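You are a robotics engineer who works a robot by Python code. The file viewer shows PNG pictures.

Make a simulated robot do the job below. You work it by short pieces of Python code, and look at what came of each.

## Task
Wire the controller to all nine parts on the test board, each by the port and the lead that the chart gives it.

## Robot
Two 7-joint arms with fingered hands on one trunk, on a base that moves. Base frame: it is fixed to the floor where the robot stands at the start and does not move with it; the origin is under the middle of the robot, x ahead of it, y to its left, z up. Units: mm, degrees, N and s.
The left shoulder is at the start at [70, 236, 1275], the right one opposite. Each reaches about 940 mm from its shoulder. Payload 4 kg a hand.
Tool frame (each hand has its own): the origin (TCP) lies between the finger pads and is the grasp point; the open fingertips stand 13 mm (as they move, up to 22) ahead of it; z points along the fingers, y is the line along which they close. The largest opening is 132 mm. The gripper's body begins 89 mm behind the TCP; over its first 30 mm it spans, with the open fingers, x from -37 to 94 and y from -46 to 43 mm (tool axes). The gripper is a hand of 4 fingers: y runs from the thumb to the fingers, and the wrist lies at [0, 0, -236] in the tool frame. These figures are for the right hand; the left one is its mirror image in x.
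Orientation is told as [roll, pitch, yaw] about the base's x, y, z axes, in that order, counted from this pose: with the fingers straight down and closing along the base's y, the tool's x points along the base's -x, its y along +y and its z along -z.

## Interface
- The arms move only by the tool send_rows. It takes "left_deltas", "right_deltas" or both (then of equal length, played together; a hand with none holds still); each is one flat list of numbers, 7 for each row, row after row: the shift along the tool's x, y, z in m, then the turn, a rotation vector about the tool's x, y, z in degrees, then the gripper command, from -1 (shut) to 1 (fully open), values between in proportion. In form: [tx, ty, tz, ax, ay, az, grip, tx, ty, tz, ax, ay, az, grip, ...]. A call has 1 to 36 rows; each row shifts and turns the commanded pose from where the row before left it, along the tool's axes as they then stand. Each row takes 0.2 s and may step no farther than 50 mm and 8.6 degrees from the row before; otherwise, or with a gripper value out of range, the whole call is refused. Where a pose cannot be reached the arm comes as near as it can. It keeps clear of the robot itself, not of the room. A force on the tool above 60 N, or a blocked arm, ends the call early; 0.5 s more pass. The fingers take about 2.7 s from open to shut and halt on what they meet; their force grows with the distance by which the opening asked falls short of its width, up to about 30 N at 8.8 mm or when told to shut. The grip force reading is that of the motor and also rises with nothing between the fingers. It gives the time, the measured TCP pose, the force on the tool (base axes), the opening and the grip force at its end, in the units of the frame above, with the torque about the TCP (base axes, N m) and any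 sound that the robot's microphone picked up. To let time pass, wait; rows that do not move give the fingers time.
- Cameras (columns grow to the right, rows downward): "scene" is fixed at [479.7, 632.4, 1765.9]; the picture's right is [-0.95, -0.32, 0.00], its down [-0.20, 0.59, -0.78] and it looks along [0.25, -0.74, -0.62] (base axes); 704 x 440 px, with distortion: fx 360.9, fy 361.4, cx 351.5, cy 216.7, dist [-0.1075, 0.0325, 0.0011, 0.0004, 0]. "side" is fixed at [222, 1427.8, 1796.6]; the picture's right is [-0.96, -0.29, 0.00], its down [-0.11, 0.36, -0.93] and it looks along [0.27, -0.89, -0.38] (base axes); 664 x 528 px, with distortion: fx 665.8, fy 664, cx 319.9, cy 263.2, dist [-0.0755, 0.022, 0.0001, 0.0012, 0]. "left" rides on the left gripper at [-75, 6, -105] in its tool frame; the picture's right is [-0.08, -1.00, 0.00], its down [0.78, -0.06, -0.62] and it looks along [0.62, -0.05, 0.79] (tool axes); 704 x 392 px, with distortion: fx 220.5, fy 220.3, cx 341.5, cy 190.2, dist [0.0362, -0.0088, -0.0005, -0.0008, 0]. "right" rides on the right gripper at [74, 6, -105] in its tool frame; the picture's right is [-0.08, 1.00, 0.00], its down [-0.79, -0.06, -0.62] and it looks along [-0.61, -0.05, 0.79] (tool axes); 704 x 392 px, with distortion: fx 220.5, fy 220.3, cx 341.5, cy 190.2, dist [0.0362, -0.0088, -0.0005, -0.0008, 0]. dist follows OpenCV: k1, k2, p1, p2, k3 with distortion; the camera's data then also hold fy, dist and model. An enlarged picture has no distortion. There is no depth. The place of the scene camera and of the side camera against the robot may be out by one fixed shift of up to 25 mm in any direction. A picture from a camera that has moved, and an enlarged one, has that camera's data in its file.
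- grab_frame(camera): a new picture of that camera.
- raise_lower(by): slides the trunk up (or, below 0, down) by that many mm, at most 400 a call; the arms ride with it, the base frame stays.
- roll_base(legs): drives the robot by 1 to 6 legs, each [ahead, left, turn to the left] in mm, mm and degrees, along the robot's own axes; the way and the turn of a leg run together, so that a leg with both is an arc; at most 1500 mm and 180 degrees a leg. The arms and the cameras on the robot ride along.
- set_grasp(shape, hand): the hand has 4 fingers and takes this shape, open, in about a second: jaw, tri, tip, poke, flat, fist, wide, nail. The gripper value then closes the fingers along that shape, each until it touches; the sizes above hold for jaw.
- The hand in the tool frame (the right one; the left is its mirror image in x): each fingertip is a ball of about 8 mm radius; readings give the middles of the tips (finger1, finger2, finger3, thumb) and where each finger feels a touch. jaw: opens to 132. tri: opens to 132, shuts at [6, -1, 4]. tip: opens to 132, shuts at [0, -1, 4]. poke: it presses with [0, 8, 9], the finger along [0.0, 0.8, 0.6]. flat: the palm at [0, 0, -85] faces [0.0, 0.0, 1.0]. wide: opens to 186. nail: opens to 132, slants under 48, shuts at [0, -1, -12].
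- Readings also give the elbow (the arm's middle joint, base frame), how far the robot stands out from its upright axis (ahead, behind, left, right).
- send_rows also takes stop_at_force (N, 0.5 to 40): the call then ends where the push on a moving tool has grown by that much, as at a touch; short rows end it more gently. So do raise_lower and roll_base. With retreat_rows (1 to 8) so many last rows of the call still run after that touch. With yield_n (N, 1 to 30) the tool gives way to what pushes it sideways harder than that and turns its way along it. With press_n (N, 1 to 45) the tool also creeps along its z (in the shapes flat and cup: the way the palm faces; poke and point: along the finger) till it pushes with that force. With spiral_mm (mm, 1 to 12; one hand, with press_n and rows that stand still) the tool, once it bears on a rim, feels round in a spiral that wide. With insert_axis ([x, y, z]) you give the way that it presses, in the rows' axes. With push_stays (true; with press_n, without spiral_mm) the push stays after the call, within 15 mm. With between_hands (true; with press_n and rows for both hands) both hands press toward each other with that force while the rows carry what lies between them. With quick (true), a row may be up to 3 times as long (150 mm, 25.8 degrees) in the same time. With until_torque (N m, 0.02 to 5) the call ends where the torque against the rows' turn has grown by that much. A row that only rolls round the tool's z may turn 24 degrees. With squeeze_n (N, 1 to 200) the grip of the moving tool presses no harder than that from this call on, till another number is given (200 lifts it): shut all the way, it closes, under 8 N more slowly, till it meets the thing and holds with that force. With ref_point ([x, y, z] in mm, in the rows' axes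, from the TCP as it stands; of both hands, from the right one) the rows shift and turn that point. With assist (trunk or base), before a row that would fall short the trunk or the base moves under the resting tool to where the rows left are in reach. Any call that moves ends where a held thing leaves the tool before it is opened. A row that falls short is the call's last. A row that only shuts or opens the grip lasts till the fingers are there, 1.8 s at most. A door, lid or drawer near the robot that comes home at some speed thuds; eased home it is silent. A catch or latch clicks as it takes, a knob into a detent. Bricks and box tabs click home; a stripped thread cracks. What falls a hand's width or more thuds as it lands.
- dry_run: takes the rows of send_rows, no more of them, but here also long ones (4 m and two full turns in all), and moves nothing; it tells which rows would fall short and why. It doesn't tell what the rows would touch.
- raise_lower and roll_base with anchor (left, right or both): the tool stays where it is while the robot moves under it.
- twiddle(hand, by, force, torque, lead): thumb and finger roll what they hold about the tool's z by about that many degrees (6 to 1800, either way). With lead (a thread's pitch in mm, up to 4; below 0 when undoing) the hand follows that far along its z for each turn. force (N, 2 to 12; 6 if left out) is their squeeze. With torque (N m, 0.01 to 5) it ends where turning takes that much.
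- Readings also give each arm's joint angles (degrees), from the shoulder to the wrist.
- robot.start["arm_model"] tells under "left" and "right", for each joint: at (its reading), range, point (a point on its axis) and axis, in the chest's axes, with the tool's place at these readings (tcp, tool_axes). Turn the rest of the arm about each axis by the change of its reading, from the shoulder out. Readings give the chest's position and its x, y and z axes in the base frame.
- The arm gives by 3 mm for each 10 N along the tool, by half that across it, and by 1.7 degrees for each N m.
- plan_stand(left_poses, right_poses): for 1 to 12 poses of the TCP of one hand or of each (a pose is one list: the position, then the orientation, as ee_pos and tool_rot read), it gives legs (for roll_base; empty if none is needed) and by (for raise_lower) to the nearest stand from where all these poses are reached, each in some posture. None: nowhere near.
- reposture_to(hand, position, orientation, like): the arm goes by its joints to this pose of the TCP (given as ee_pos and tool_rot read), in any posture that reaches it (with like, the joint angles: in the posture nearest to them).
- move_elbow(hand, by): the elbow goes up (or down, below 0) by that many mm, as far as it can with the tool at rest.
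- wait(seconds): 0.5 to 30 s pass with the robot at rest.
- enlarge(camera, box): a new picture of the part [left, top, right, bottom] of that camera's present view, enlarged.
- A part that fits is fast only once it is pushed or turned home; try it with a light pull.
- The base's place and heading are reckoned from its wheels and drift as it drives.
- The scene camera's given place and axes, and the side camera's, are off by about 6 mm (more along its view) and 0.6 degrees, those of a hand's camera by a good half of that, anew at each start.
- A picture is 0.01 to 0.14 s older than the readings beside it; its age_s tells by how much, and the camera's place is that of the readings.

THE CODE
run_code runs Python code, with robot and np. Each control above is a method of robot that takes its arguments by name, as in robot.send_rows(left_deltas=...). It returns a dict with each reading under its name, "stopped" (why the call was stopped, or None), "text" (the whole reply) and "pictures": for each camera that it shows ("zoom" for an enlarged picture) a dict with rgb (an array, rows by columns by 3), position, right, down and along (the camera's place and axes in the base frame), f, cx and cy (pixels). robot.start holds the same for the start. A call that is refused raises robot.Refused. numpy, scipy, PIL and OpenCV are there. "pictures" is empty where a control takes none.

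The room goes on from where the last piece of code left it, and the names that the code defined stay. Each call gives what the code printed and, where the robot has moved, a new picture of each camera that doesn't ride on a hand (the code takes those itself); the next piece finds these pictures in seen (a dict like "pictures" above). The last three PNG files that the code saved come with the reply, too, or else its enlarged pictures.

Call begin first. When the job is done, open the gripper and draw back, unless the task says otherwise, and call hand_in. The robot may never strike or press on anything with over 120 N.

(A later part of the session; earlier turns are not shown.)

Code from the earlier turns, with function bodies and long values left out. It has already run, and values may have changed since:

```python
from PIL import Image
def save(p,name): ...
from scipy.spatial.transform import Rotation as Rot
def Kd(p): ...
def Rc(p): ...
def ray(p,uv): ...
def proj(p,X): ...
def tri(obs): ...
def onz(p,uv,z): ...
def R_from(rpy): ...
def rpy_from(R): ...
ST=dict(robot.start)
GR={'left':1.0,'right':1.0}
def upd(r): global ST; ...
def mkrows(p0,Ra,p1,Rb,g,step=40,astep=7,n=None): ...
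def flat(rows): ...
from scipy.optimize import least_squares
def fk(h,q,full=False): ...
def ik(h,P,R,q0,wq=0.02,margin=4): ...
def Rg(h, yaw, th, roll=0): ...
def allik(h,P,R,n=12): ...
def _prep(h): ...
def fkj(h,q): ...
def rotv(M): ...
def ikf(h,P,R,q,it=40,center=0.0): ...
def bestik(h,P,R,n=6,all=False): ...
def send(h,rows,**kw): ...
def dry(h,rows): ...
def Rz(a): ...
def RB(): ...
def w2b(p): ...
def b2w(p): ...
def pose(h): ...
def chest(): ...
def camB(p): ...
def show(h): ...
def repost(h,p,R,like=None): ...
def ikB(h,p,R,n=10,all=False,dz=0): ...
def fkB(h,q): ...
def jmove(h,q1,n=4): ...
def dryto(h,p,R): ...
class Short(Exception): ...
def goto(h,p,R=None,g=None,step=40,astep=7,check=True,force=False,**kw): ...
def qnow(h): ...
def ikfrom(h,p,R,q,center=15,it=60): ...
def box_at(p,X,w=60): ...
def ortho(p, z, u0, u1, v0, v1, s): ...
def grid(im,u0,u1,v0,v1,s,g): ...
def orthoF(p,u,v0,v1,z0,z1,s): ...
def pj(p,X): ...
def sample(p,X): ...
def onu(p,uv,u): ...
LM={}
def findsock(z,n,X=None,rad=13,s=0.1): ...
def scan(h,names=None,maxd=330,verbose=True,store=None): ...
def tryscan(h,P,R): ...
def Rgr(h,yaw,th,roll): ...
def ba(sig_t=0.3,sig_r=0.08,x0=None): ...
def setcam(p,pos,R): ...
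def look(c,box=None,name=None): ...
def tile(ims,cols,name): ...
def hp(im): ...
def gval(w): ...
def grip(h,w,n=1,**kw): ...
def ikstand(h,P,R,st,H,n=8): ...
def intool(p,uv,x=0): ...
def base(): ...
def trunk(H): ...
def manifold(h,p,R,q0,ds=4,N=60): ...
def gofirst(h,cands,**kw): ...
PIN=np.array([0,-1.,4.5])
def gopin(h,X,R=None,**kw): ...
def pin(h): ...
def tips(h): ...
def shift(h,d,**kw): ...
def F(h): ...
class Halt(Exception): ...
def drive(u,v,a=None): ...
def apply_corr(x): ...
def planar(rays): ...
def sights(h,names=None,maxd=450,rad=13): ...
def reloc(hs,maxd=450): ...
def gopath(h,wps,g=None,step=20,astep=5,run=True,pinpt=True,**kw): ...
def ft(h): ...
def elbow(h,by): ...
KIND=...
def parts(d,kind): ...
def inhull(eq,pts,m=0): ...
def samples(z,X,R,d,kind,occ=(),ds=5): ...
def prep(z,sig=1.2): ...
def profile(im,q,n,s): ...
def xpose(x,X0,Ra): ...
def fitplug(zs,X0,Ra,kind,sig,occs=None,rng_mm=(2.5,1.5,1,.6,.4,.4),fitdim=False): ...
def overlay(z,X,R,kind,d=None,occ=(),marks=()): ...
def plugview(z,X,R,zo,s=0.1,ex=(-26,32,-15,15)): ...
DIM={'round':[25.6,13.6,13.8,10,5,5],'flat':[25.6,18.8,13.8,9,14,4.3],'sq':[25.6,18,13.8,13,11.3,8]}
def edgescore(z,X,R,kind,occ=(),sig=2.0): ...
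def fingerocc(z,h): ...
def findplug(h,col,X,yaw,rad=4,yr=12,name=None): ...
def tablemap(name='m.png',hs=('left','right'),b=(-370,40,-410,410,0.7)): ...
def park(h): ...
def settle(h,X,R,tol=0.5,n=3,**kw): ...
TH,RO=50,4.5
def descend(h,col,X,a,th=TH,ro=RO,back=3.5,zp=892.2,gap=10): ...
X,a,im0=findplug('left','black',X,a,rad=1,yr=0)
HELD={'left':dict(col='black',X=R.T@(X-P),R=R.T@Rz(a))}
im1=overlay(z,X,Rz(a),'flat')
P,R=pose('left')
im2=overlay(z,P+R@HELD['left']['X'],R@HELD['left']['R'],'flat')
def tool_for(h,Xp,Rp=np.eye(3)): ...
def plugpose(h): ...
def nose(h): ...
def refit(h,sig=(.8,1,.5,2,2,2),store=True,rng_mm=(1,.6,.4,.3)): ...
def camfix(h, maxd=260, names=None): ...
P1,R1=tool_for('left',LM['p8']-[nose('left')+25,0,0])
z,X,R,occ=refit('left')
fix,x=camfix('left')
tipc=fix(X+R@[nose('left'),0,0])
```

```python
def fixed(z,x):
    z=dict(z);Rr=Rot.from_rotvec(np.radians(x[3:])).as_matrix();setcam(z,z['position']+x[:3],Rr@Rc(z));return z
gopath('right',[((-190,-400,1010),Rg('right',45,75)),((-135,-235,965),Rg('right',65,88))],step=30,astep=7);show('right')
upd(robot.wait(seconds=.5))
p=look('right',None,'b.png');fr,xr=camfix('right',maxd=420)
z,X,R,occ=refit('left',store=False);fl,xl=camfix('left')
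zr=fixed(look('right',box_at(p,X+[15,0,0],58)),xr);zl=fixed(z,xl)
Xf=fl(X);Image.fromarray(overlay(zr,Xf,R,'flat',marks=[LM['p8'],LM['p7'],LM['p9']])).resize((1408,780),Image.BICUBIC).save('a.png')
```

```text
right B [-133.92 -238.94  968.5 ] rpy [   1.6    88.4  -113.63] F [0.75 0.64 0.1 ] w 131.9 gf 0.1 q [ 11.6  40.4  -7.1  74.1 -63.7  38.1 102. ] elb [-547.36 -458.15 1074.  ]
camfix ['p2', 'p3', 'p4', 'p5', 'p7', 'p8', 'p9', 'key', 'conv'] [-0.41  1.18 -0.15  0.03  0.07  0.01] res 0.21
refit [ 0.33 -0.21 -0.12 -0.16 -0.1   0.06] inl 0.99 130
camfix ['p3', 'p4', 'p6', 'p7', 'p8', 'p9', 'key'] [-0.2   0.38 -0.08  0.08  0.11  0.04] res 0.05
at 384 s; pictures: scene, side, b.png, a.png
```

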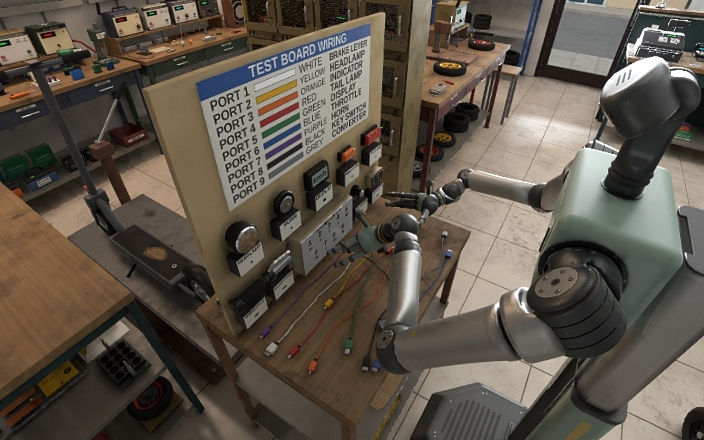

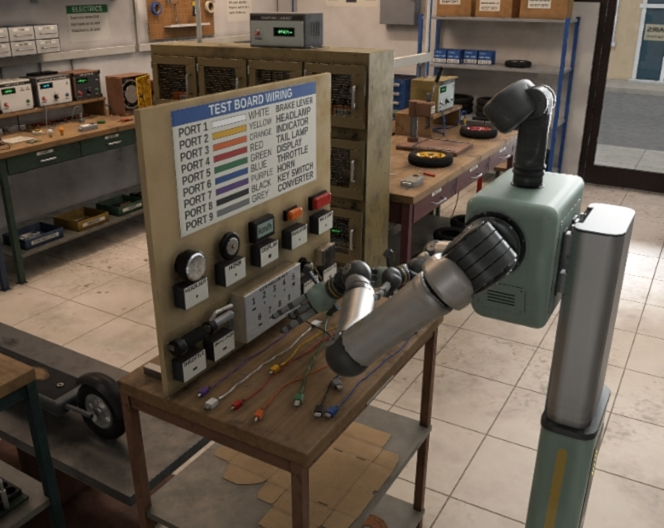

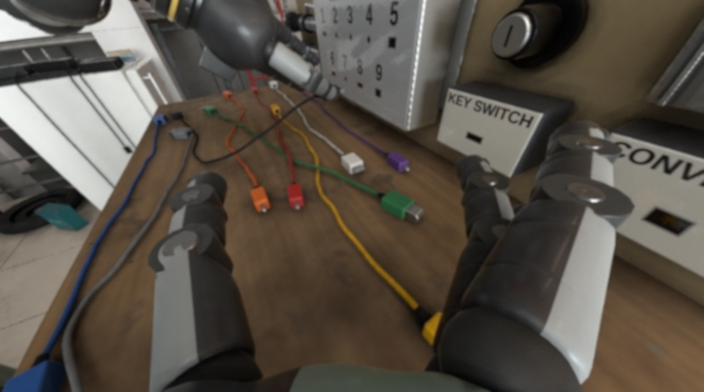

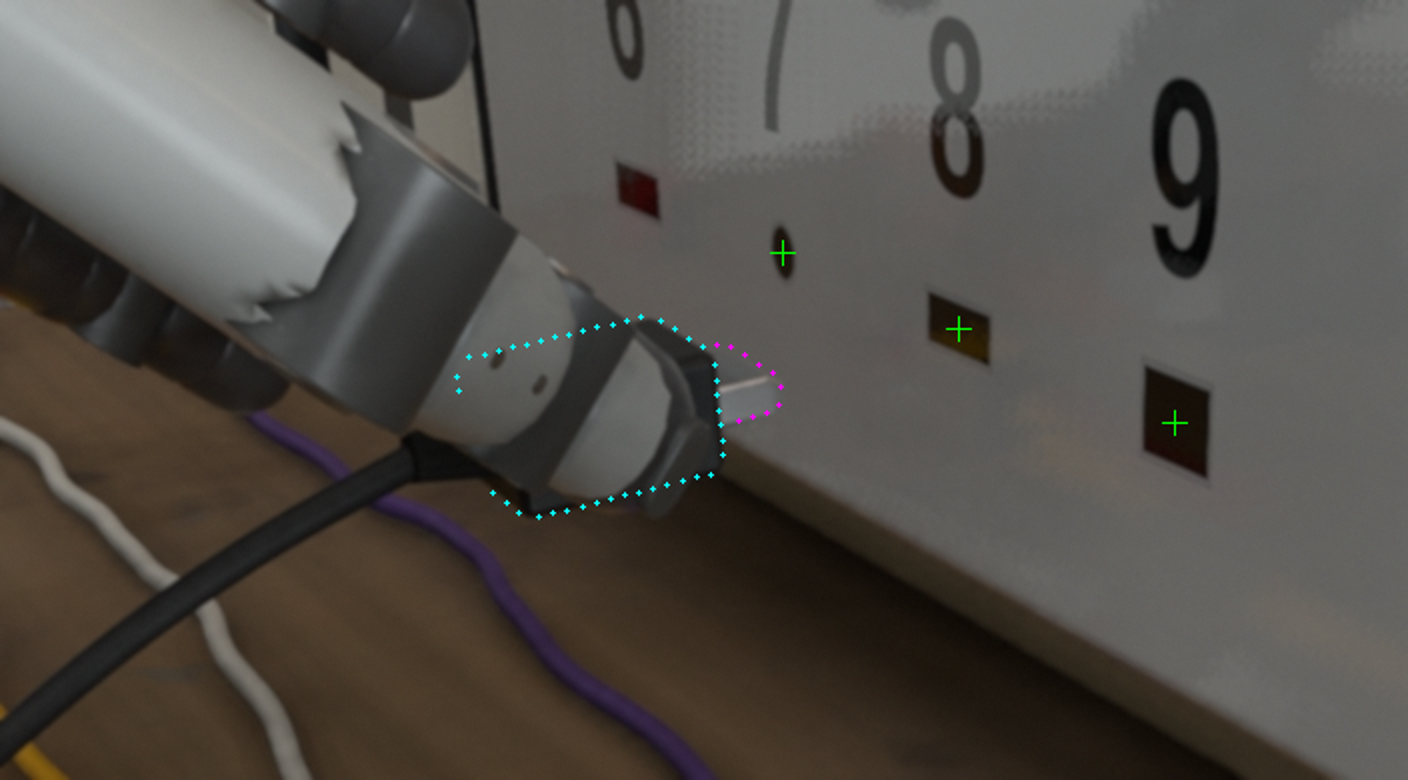

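```python
def measure(h,sock,quiet=True,sig=(.5,.7,.4,1.5,1.5,1.5)):
    import io,contextlib
    buf=io.StringIO()
    with contextlib.redirect_stdout(buf):
        z,X,R,occ=refit(h,sig=sig);fix,x=camfix(h)
    if not quiet: print(buf.getvalue(),end='')
    Rr=Rot.from_rotvec(np.radians(x[3:])).as_matrix();Rf=Rr@R;Xf=fix(X)
    e=Xf+Rf@[nose(h),0,0]-LM[sock];ang=Rot.from_matrix(Rf).as_euler('xyz',degrees=True)
    inl=buf.getvalue().split('inl')[1].split()[0]
    print(' tip',e,'rpy',ang,'inl',inl,'F',F(h).round(1),'fix',x[:3].round(1))
    return e,Rf,overlay(fixed(z,x),Xf,Rf,KIND[HELD[h]['col']],occ=occ,marks=[LM[sock]])
def nudge(h,d,dR=np.eye(3),about=None,step=4,**kw):
    P,R=pose(h);c=P if about is None else about
    return send(h,mkrows(P,R,c+dR@(P-c)+np.array(d,float),dR@R,GR[h],step,3),**kw)
def servo(h,sock,gap,tol=.3,atol=1.0,n=5,Rt=np.eye(3)):
    for i in range(n+1):
        e,Rf,im=measure(h,sock);d=np.array([-gap,0,0])-e;dR=Rt@Rf.T;a=np.degrees(np.linalg.norm(rotv(dR)))
        if (np.abs(d[1:]).max()<tol and abs(d[0])<1 and a<atol) or i==n: break
        X,R=plugpose(h);nudge(h,d,dR if a>atol*.6 else np.eye(3),about=X+R@[nose(h),0,0]);upd(robot.wait(seconds=.5))
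    return e,Rf,im
e,Rf,im=servo('left','p8',8,tol=1,n=2)
e,Rf,im=servo('left','p8',2.5)
def sideview(h,X,name=None):
    p=look(h);return look(h,box_at(p,X,58),name)['rgb']
tile([im,sideview('right',LM['p8']-[10,0,0])],2,'a.png')
```

```text
tip [-25.94   2.37  -1.02] rpy [ 1.21 -1.61 -1.72] inl 0.99 F [-0.9  0.4  0.1] fix [-0.2  0.4 -0.1]
 tip [-7.92 -0.57  0.1 ] rpy [-0.3   0.38 -0.35] inl 0.96 F [ 1.  -0.1  0.5] fix [-0.2  1.6  0.6]
 tip [-7.92 -0.56  0.08] rpy [-0.17  0.37 -0.36] inl 0.96 F [ 1.  -0.1  0.5] fix [-0.2  1.6  0.6]
 tip [-2.13 -0.29  1.47] rpy [-0.3  -8.37 -0.54] inl 0.96 F [-0.8 -0.9 -1.2] fix [0.4 1.1 0.6]
 tip [-2.84  0.38 -1.09] rpy [0.33 7.71 0.57] inl 0.98 F [-0.1  0.4  0.2] fix [1.1 0.4 0.9]
 tip [-2.96 -0.68  3.24] rpy [-0.19 -4.02 -0.3 ] inl 0.95 F [0.3 0.6 0.3] fix [-0.7  0.1  0.6]
 tip [-3.12  0.05 -3.38] rpy [0.51 4.43 0.2 ] inl 0.96 F [ 0.4 -0.7 -0.6] fix [0.1 0.7 0.1]
 tip [-2.68  0.27  2.4 ] rpy [-0.08 -3.73 -0.01] inl 0.89 F [-0.4  0.4 -0.3] fix [0.5 0.5 1.1]
at 394 s; pictures: scene, side, a.png
```

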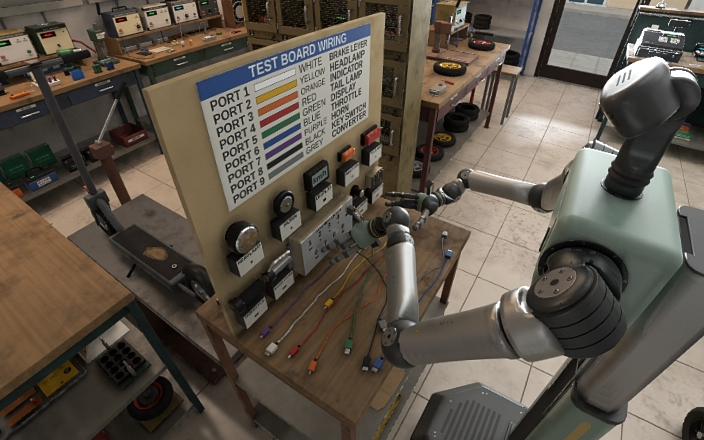

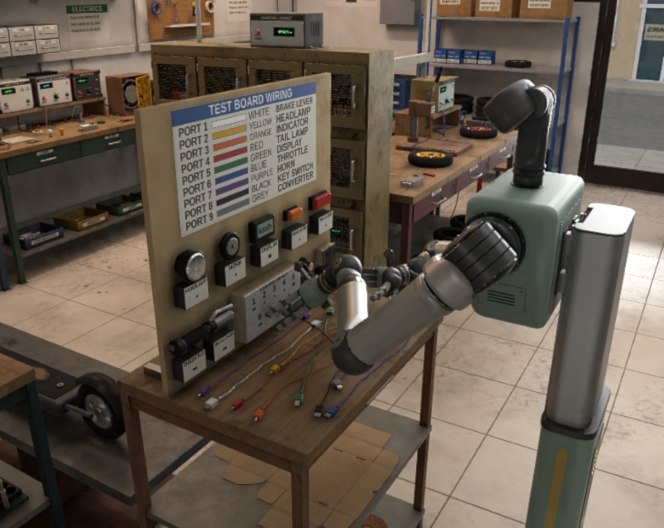

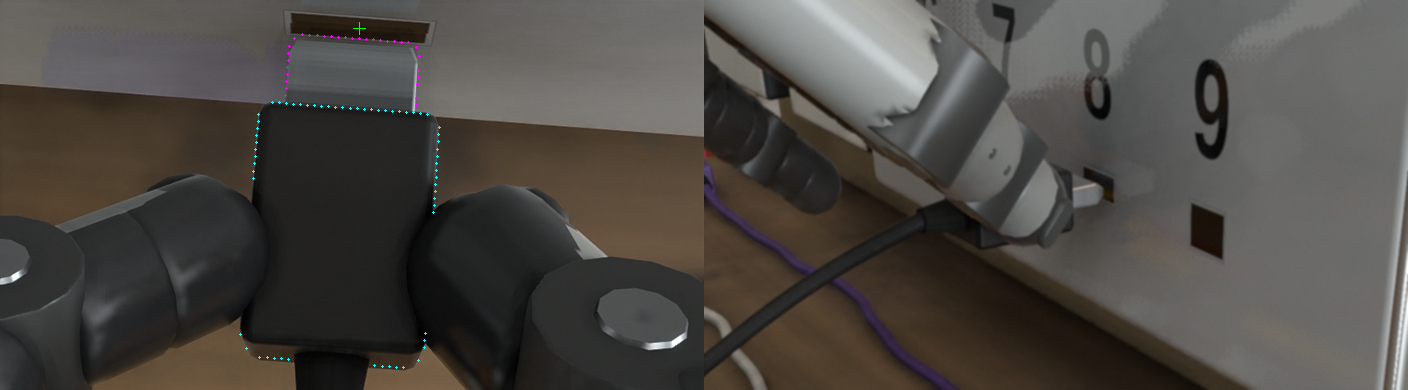

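```python
def tocam(p,X,R): Rr=Rc(p);return Rr.T@(X-p['position']),Rr.T@R
def fromcam(p,h): Rr=Rc(p);return p['position']+Rr@HELD[h]['Xc'],Rr@HELD[h]['Rc']
def sethold(h,z,X,R):
    P,Rt=z['tool'];Xc,Rc_=tocam(z,X,R);HELD[h].update(X=Rt.T@(X-P),R=Rt.T@R,Xc=Xc,Rc=Rc_)
def refit(h,sig=(.5,.7,.3,1,1,1.5),rng_mm=(1,.6,.4,.3),store=True):
    k=KIND[HELD[h]['col']];p=look(h);X,R=fromcam(p,h);z=look(h,box_at(p,X+R@[5,0,0],64));occ=fingerocc(z,h)
    X2,R2,I=fitplug([z],X,R,k,list(sig),[occ],rng_mm=rng_mm)
    print('refit',I['x'][:6],'inl',round(I['inl'],2),I['n'])
    if store: sethold(h,z,X2,R2)
    return overlay(z,X2,R2,k,occ=occ)
def measure(h,sock,pic=True):
    import io,contextlib
    with contextlib.redirect_stdout(io.StringIO()) as buf: fix,x=camfix(h)
    p=fixed(look(h),x);X,R=fromcam(p,h);e=X+R@[nose(h),0,0]-LM[sock]
    print(' tip',e,'rpy',Rot.from_matrix(R).as_euler('xyz',degrees=True).round(1),'F',F(h).round(1),'fix',x[:3].round(1),buf.getvalue().count("'")//2)
    im=None
    if pic:
        z=fixed(look(h,box_at(p,X+R@[8,0,0],64)),x);im=overlay(z,X,R,KIND[HELD[h]['col']],occ=fingerocc(z,h),marks=[LM[sock]])
    return e,R,im
def servo(h,sock,gap,tol=.3,atol=1.0,n=4,Rt=np.eye(3),gain=1.0):
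    for i in range(n+1):
        e,Rf,im=measure(h,sock);d=np.array([-gap,0,0])-e;dR=Rt@Rf.T;a=np.degrees(np.linalg.norm(rotv(dR)))
        if (np.abs(d[1:]).max()<tol and abs(d[0])<1 and a<atol) or i==n: break
        X,R=plugpose(h);nudge(h,d*gain,dR if a>atol*.6 else np.eye(3),about=X+R@[nose(h),0,0]);upd(robot.wait(seconds=.5))
    return e,Rf,im
HELD['left'].update(Xc=tocam(zl,Xf,R)[0],Rc=tocam(zl,Xf,R)[1]) 
shift('left',[-25,0,0],step=6,force=True);upd(robot.wait(seconds=.5))
im0=refit('left');refit('left')
e,Rf,im=servo('left','p8',8,tol=1,n=2)
e,Rf,im=servo('left','p8',2.5)
tile([im0,im,sideview('right',LM['p8']-[10,0,0])],2,'a.png')
```

```text
refit [ 0.08 -0.01  0.02  0.03 -0.12 -0.03] inl 0.99 135
refit [ 0.    0.01 -0.01  0.02 -0.03 -0.02] inl 0.99 135
 tip [-27.18   0.88   0.09] rpy [-0.6  0.2  0.2] F [ 0.7 -0.1 -0.7] fix [ 0.3 -0.1 -0. ] 7
 tip [-8.44 -1.03  0.07] rpy [-0.3 -0.2 -0.3] F [-0.2  0.4  0.5] fix [-0.4  0.3 -1.3] 8
 tip [-7.54  0.27 -0.01] rpy [-0.3 -0.2 -0.3] F [-0.3  0.7 -0.2] fix [0.6 0.3 0.1] 8
 tip [-7.54  0.27 -0.01] rpy [-0.3 -0.2 -0.3] F [-0.3  0.7 -0.2] fix [0.6 0.3 0.1] 8
 tip [-2.62 -0.81 -0.04] rpy [-0.3 -0.2 -0.3] F [-0.  -0.2 -0.3] fix [ 0.2 -0.1 -0.4] 8
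 tip [-1.8   0.49  0.86] rpy [-0.3 -0.2 -0.3] F [-0.1  0.3  1. ] fix [-0.4  1.5 -0.3] 8
 tip [-2.55  0.64 -0.2 ] rpy [-0.3 -0.2 -0.3] F [0.1 0.6 0.4] fix [0.1 1.  0.4] 8
 tip [-2.78 -0.12 -0.21] rpy [-0.3 -0.2 -0.3] F [ 0.1 -0.1 -0.6] fix [0.3 0.4 0.8] 8
at 403 s; pictures: scene, side, a.png
```

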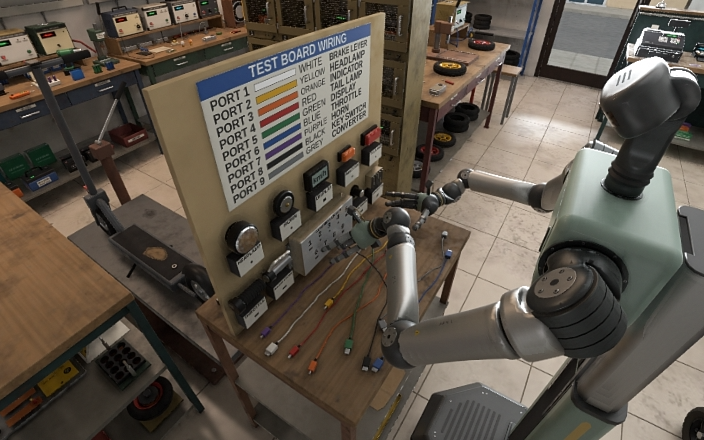

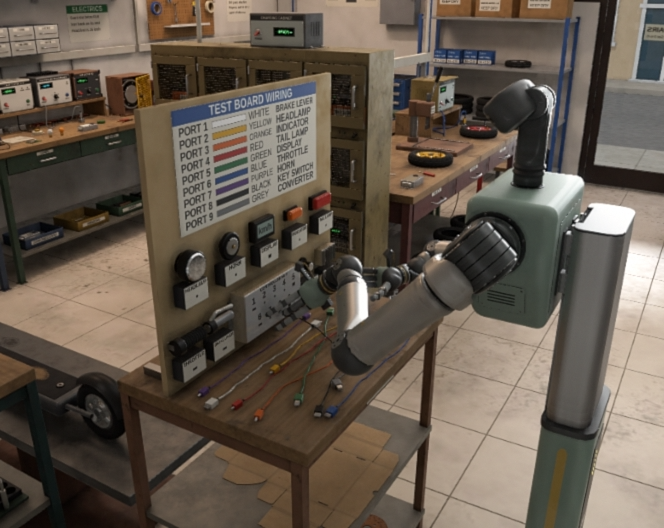

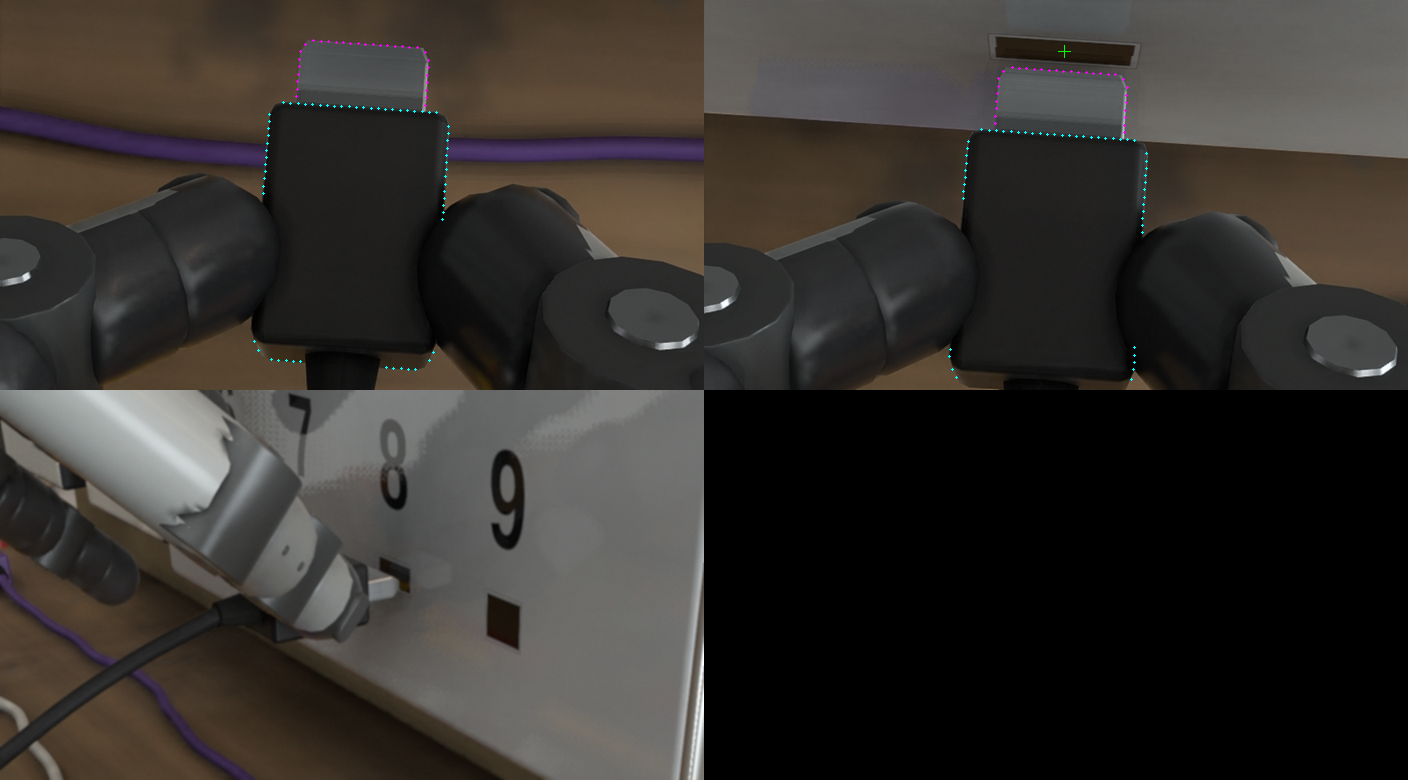

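```python
def sound(r):
    return [l for l in r['text'].split('\n') if any(w in l.lower() for w in('sound','click','thud','hear','crack'))]
def push(h,d,fmax=8,step=1.0):
    r=nudge(h,[d,0,0],step=step,stop_at_force=fmax);s=sound(r)
    r2=upd(robot.wait(seconds=.5));s+=sound(r2)
    if s: print(' SOUND',s)
    return r
ims=[]
for d in (4,2.5,2.5):
    r=push('left',d);e,Rf,im=measure('left','p8');ims+=[im,sideview('right',LM['p8']-[10,0,0])];print(ST['left_touch'],ft('left')[:2])
    if r['stopped']: break
tile(ims,2,'a.png')
```

```text
tip [ 0.72 -0.6  -0.22] rpy [-0.3 -0.2 -0.3] F [-1.6 -0.  -0.4] fix [ 0.1 -0.2  0.4] 7
[None, [-0.1, 9.2, 4.9], None, [-0.7, -10.3, 3.5]] (13.9, 11.7)
 tip [ 2.69 -0.53  0.25] rpy [-0.3 -0.2 -0.4] F [-3.7 -0.2  0.3] fix [ 1.   0.1 -0.5] 7
[None, [0.2, 9.0, 3.6], None, [1.0, -10.3, 4.8]] (14.2, 25.0)
 tip [ 3.82 -0.55  0.63] rpy [-0.2 -0.1 -0.4] F [-7.2  0.7 -0.1] fix [0.4 1.1 0.6] 7
[None, [0.3, 8.9, 3.9], None, [0.5, -10.0, 3.1]] (14.3, 24.7)
at 407 s; pictures: scene, side, a.png
```

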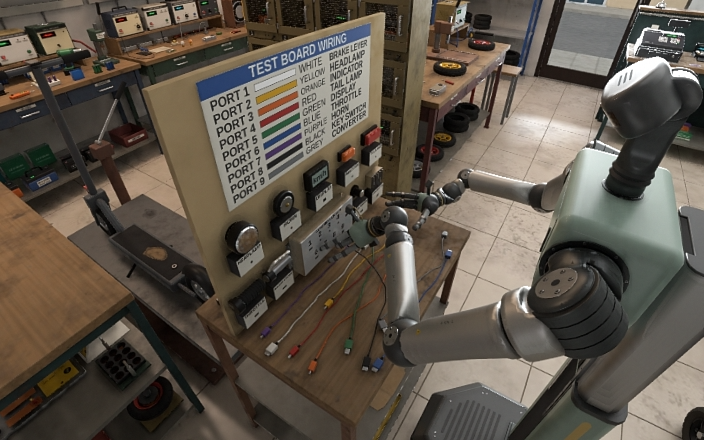

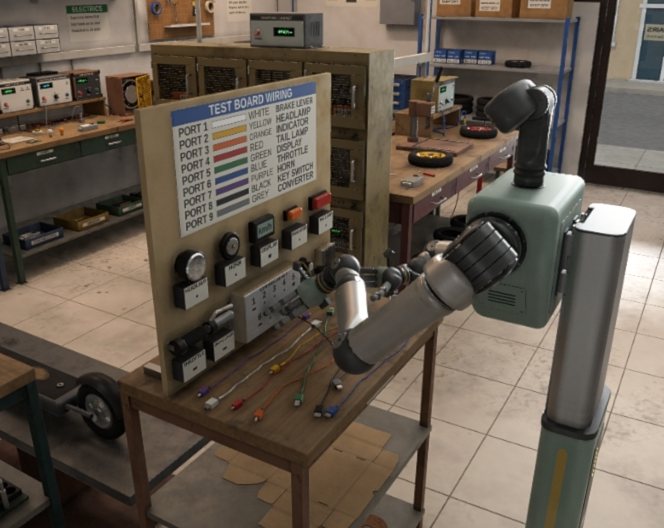

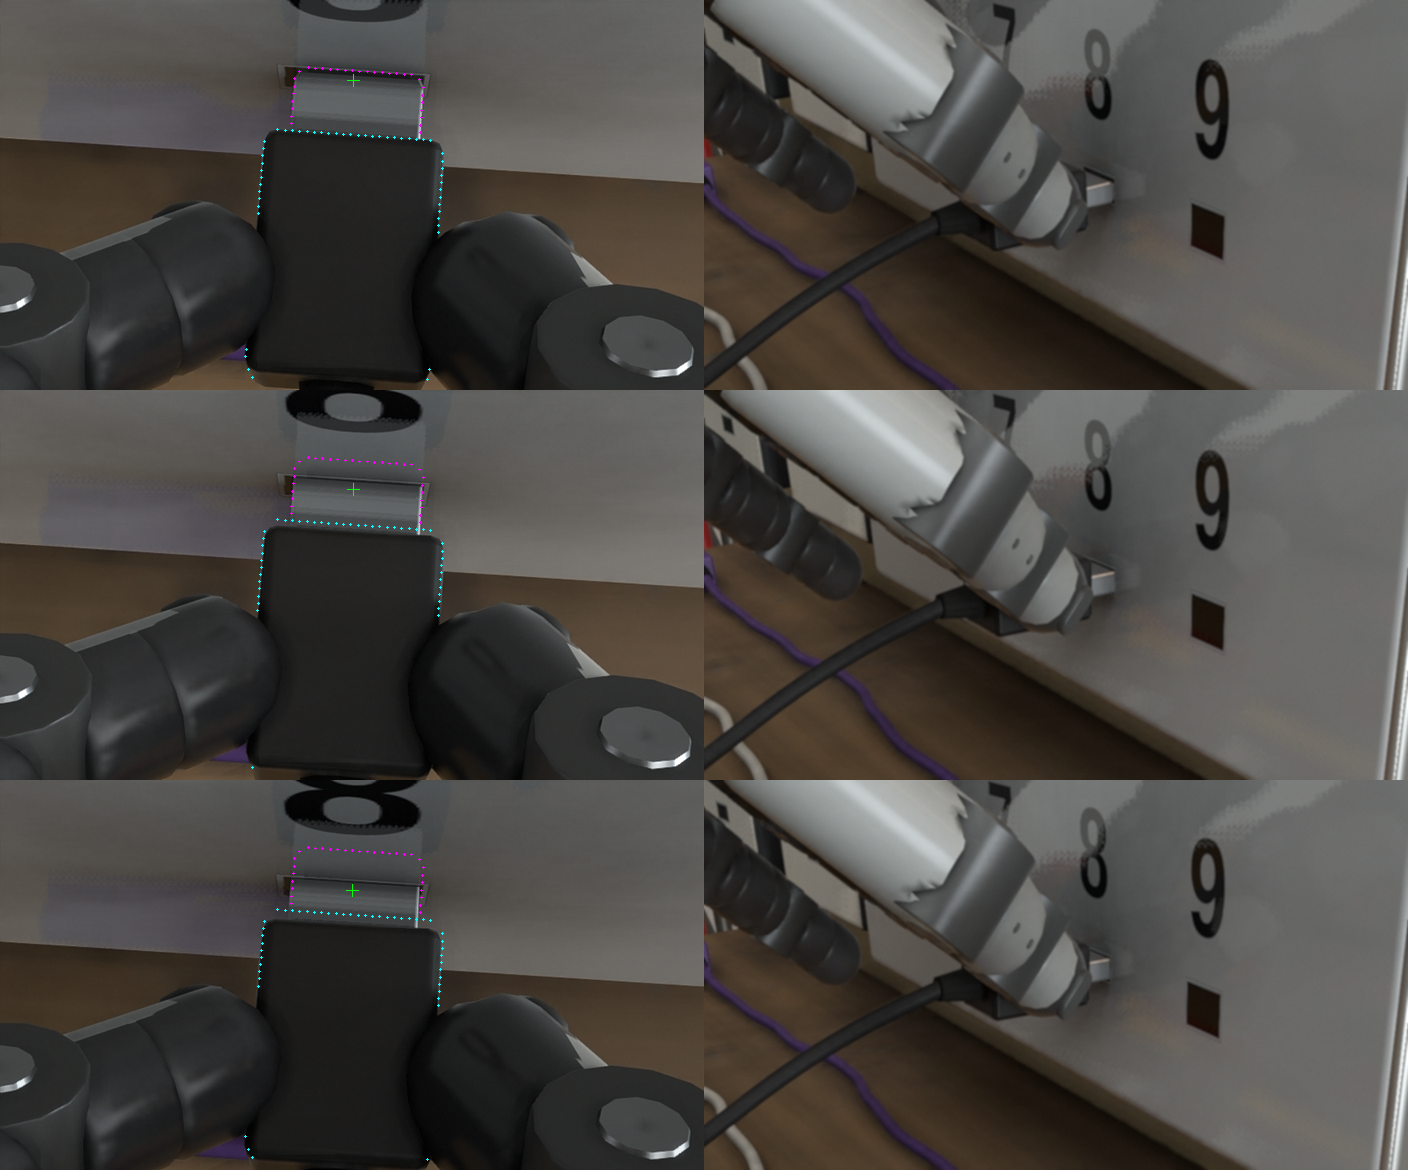

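```python
print(tips('left')[0],ST['left_fingertips'][0],ST['left_ft_torque'])
r=push('left',2.5);e,Rf,im=measure('left','p8');print(tips('left')[0],ST['left_fingertips'][0],ST['left_ft_torque'])
tile([im,look('left',[90,60,290,172])['rgb']],2,'a.png')
```

```text
[ -6.43  53.86 979.58] [-23.3, 78.3, 4.6] [0.04, 0.05, -0.02]
 tip [ 5.2  -0.56  1.04] rpy [-0.2 -0.1 -0.4] F [-7.7  0.   0.3] fix [0.6 0.5 0.1] 7
[ -6.07  53.25 979.11] [-23.3, 78.3, 4.6] [0.01, 0.07, 0.03]
at 409 s; pictures: scene, side, a.png
```

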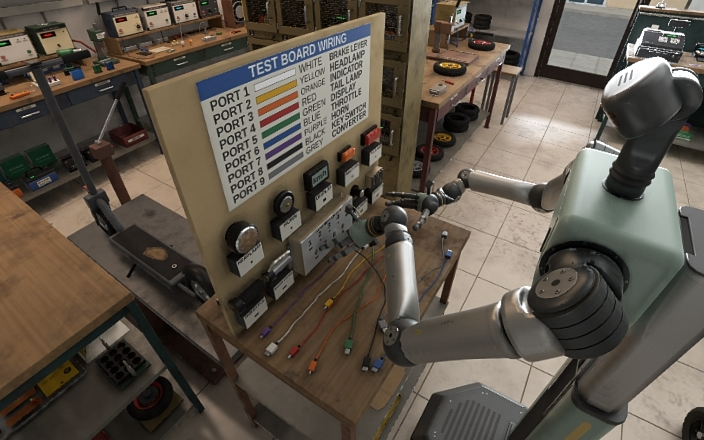

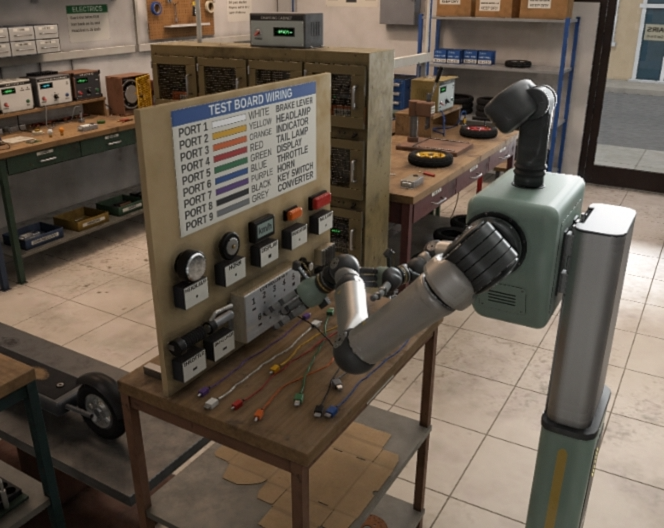

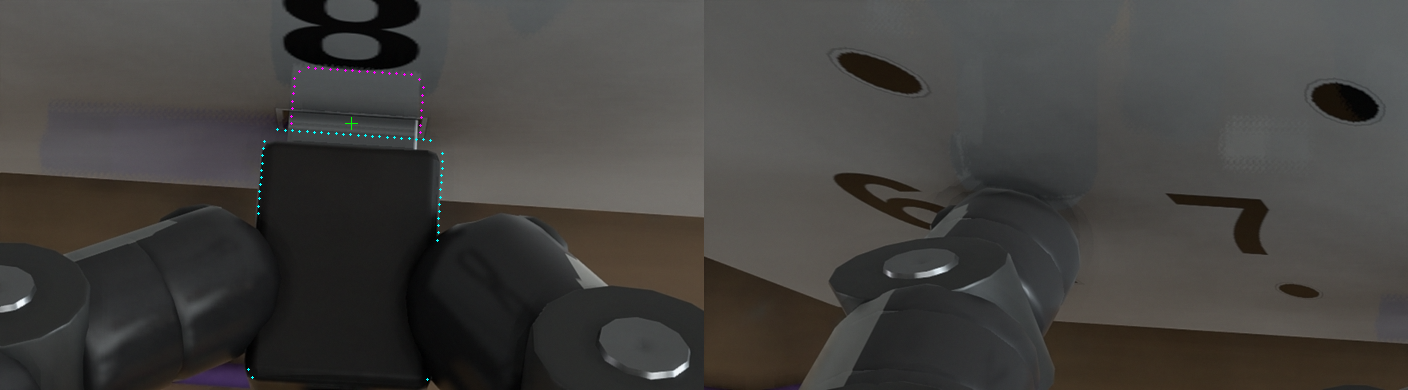

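```python
def TQ(h): return RB().T@np.array(ST[h+'_ft_torque'])
ims=[]
for d in (2,2,2):
    r=push('left',d);e,Rf,im=measure('left','p8');print(tips('left')[0],ST['left_fingertips'][0],TQ('left'),ST['left_touch']);ims+=[im,sideview('right',LM['p8']-[10,0,0])]
    if r['stopped'] or F('left')[0]<-15: break
tile(ims[-4:],2,'a.png')
```

```text
tip [ 5.73 -0.69  1.17] rpy [-0.2 -0.  -0.2] F [-12.   -0.2   0.8] fix [0.6 0.4 0.1] 7
[ -5.91  53.04 979.37] [-23.3, 78.3, 4.6] [-0.02 -0.03  0.15] [[-27.9, 82.6, 9.4], [-0.3, 8.9, 4.3], None, [-0.3, -10.1, 3.1]]
 tip [ 6.34 -0.76  1.08] rpy [-0.3 -0.   0. ] F [-14.8   0.3   0.5] fix [0.7 0.6 0.4] 7
[ -7.52  52.64 980.38] [-22.7, 78.4, 2.9] [-0.04  0.01  0.32] [[-28.0, 84.0, 9.0], [0.1, 8.8, 4.1], None, [0.0, -9.4, 3.8]]
 tip [ 6.98 -0.89  1.12] rpy [-0.3 -0.   0.4] F [-18.7  -0.5   1.1] fix [ 0.   1.5 -0.2] 7
[ -7.    52.66 980.78] [-22.7, 78.4, 2.9] [-0.07 -0.02  0.46] [[-28.3, 84.1, 8.7], [0.6, 8.6, 3.3], None, [-0.2, -9.8, 3.7]]
at 413 s; pictures: scene, side, a.png
```

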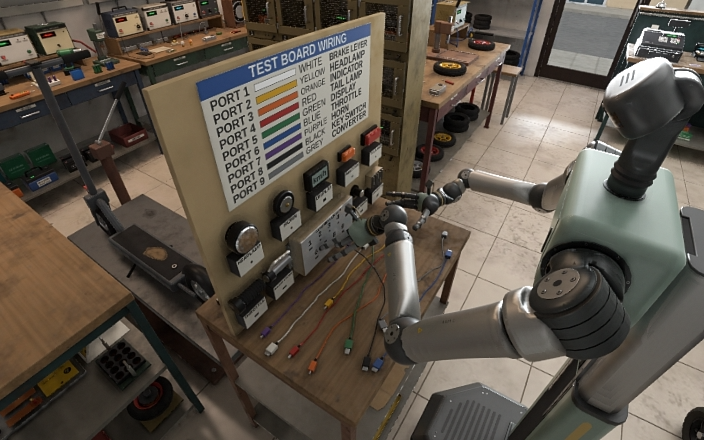

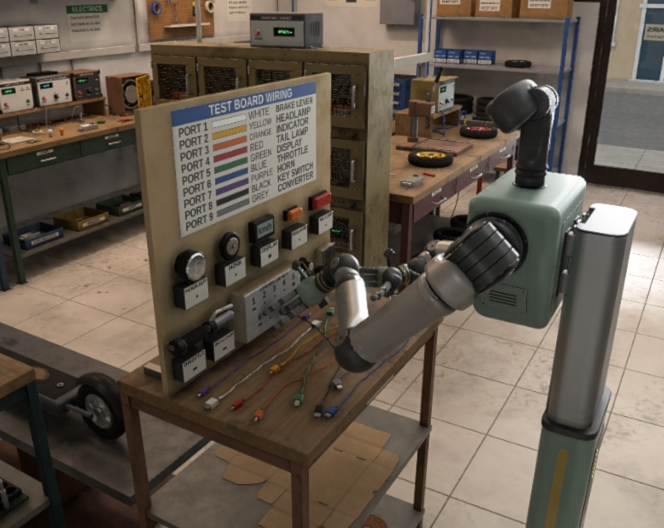

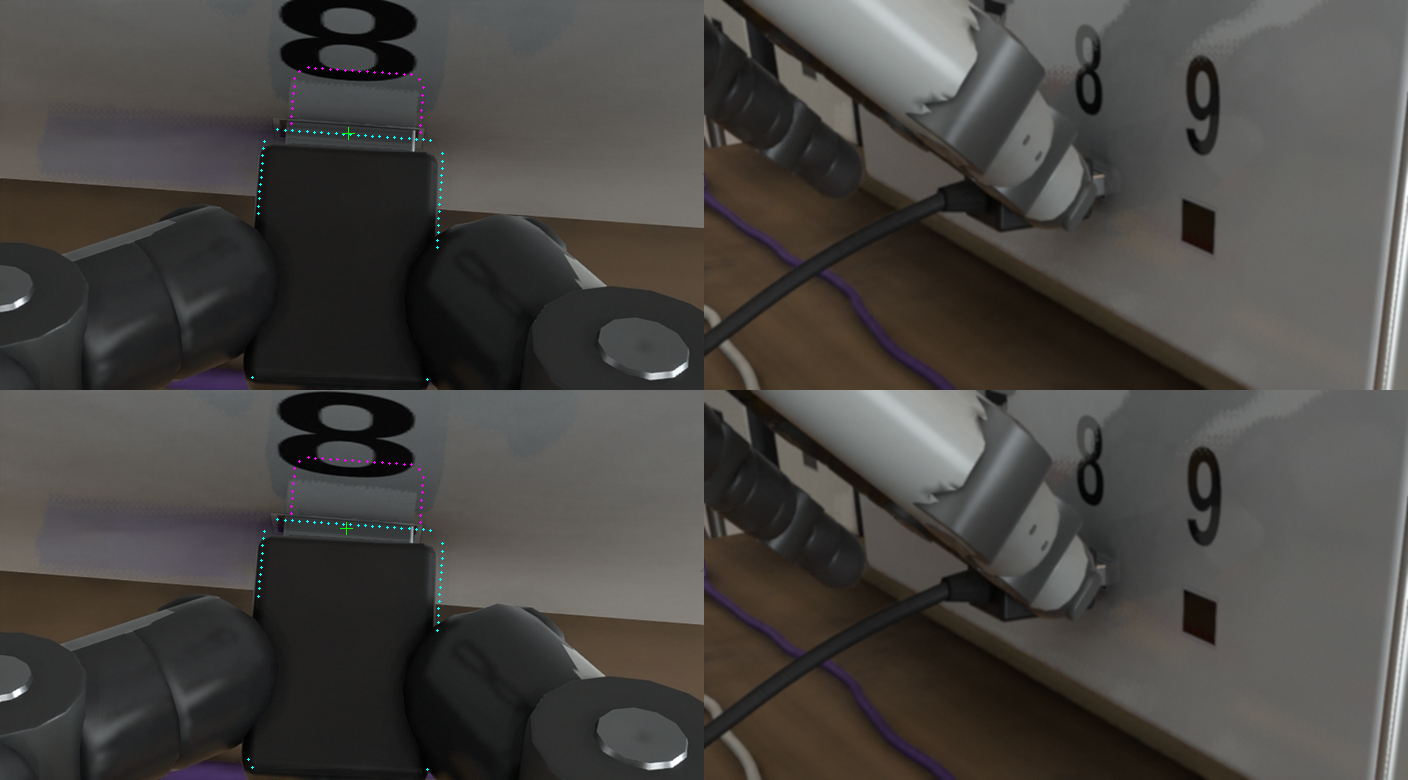

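```python
nudge('left',[-9,0,-1],step=2);upd(robot.wait(seconds=.5));print(F('left'))
e,Rf,im=measure('left','p8');s0=sideview('right',LM['p8']-[10,0,0])
grip('left',28,2);print(ft('left'))
shift('left',[-14,0,14],step=5,force=True)
e,Rf,im1=measure('left','p8');s1=sideview('right',LM['p8']-[10,0,0])
tile([im,s0,im1,s1],2,'a.png')
```

```text
[-0.16 -0.15  0.4 ]
 tip [ 5.12 -0.13 -0.32] rpy [-0.3 -0.3 -0.3] F [-0.2 -0.2  0.4] fix [-0.5  0.9  0. ] 7
(27.4, 0.1, [[-22.7, 102.1, -11.6], [-0.1, 22.9, 4.3], [22.7, 100.3, -9.4], [0.0, -24.1, 4.3]])
 tip [-8.54 -0.23 13.32] rpy [-0.3 -0.2 -0.3] F [-0.1 -0.2 -0.5] fix [-0.3  0.5  0.1] 9
at 418 s; pictures: scene, side, a.png
```

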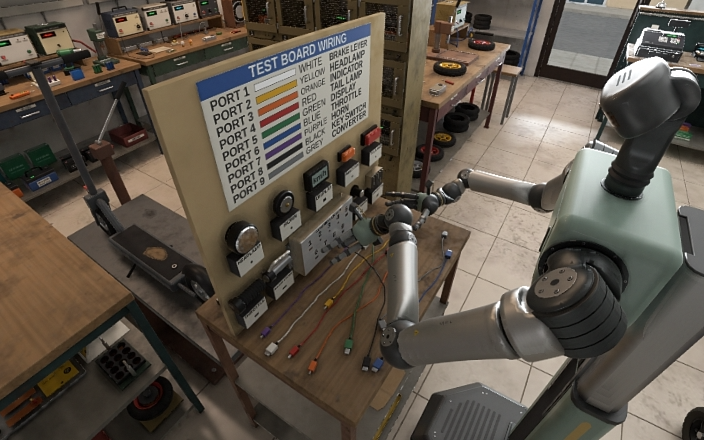

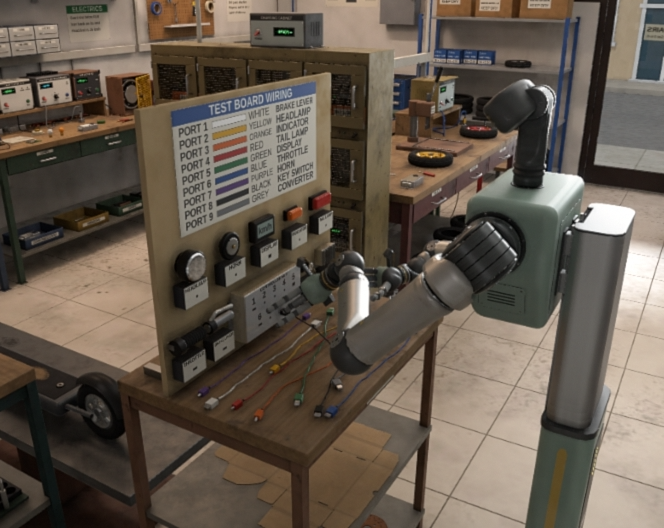

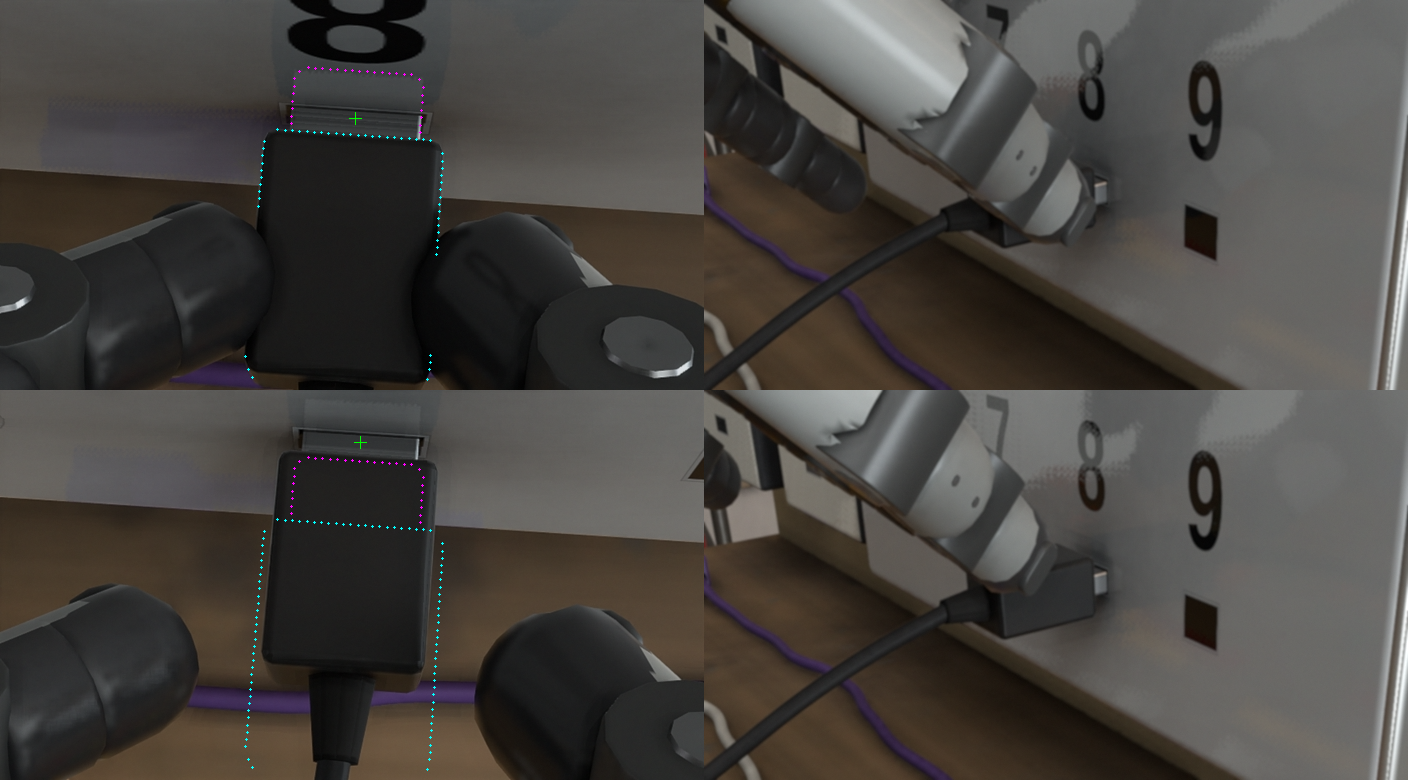

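```python
def vpin(h):
    import io,contextlib
    with contextlib.redirect_stdout(io.StringIO()): fix,x=camfix(h)
    p=look(h);P,R=p['tool'];return fix(P+R@PIN)
def vgo(h,G,R,tol=.6,n=3,step=4,**kw):
    gopin(h,G,R,step=step,astep=4,check=False,**kw);upd(robot.wait(seconds=.5))
    for i in range(n):
        e=np.array(G)-vpin(h)
        if np.abs(e).max()<tol: break
        nudge(h,e,**kw);upd(robot.wait(seconds=.5))
    print(' pin err',-e,'F',F(h))
def seatfit(h,col,sock,depth=None):
    import io,contextlib
    with contextlib.redirect_stdout(io.StringIO()): fix,x=camfix(h)
    k=KIND[col];d=DIM[k];p=fixed(look(h),x);z=fixed(look(h,box_at(p,LM[sock]-[12,0,0],64)),x);occ=fingerocc(z,h)
    # gap between the body's front and the face: scan for the best match of the body's outline
    best=(-1,0)
    for g in np.arange(-1.5,d[3]+1,.1):
        sm,sc=samples(z,LM[sock]-[d[0]/2+g,0,0],np.eye(3),d[:3]+[0.01,.5,.5],k,occ,ds=4);sm=[s for s in sm if s[0]==0]
        q=np.array([s[4] for s in sm]);n=np.array([s[5] for s in sm]);pr=profile(prep(z,1.2),q,n,np.array([-2.,2.]))
        s=np.sqrt(np.linalg.norm(pr[:,1]-pr[:,0],axis=1)).mean()
        if s>best[0]: best=(s,g)
    g=best[1];print(' gap',col,sock,round(g,1))
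    return g,overlay(z,LM[sock]-[d[0]/2+g,0,0],np.eye(3),k,occ=occ,marks=[LM[sock]])
g,im0=seatfit('left','black','p8')
R2=Rg('left',0,68,0);G=LM['p8']-[12.8+g+6.5,0,0.5]
grip('left',30,1)
gopin('left',G+[-14,0,8],R2,step=6,astep=4);vgo('left',G,R2)
z1=look('left',[283,135,400,200])['rgb'];s1=sideview('right',LM['p8']-[10,0,0])
tile([im0,z1,s1],2,'a.png')
```

```text
gap black p8 4.3
 pin err [-1.46  0.05  0.02] F [ 0.75  0.64 -0.3 ]
at 425 s; pictures: scene, side, a.png
```

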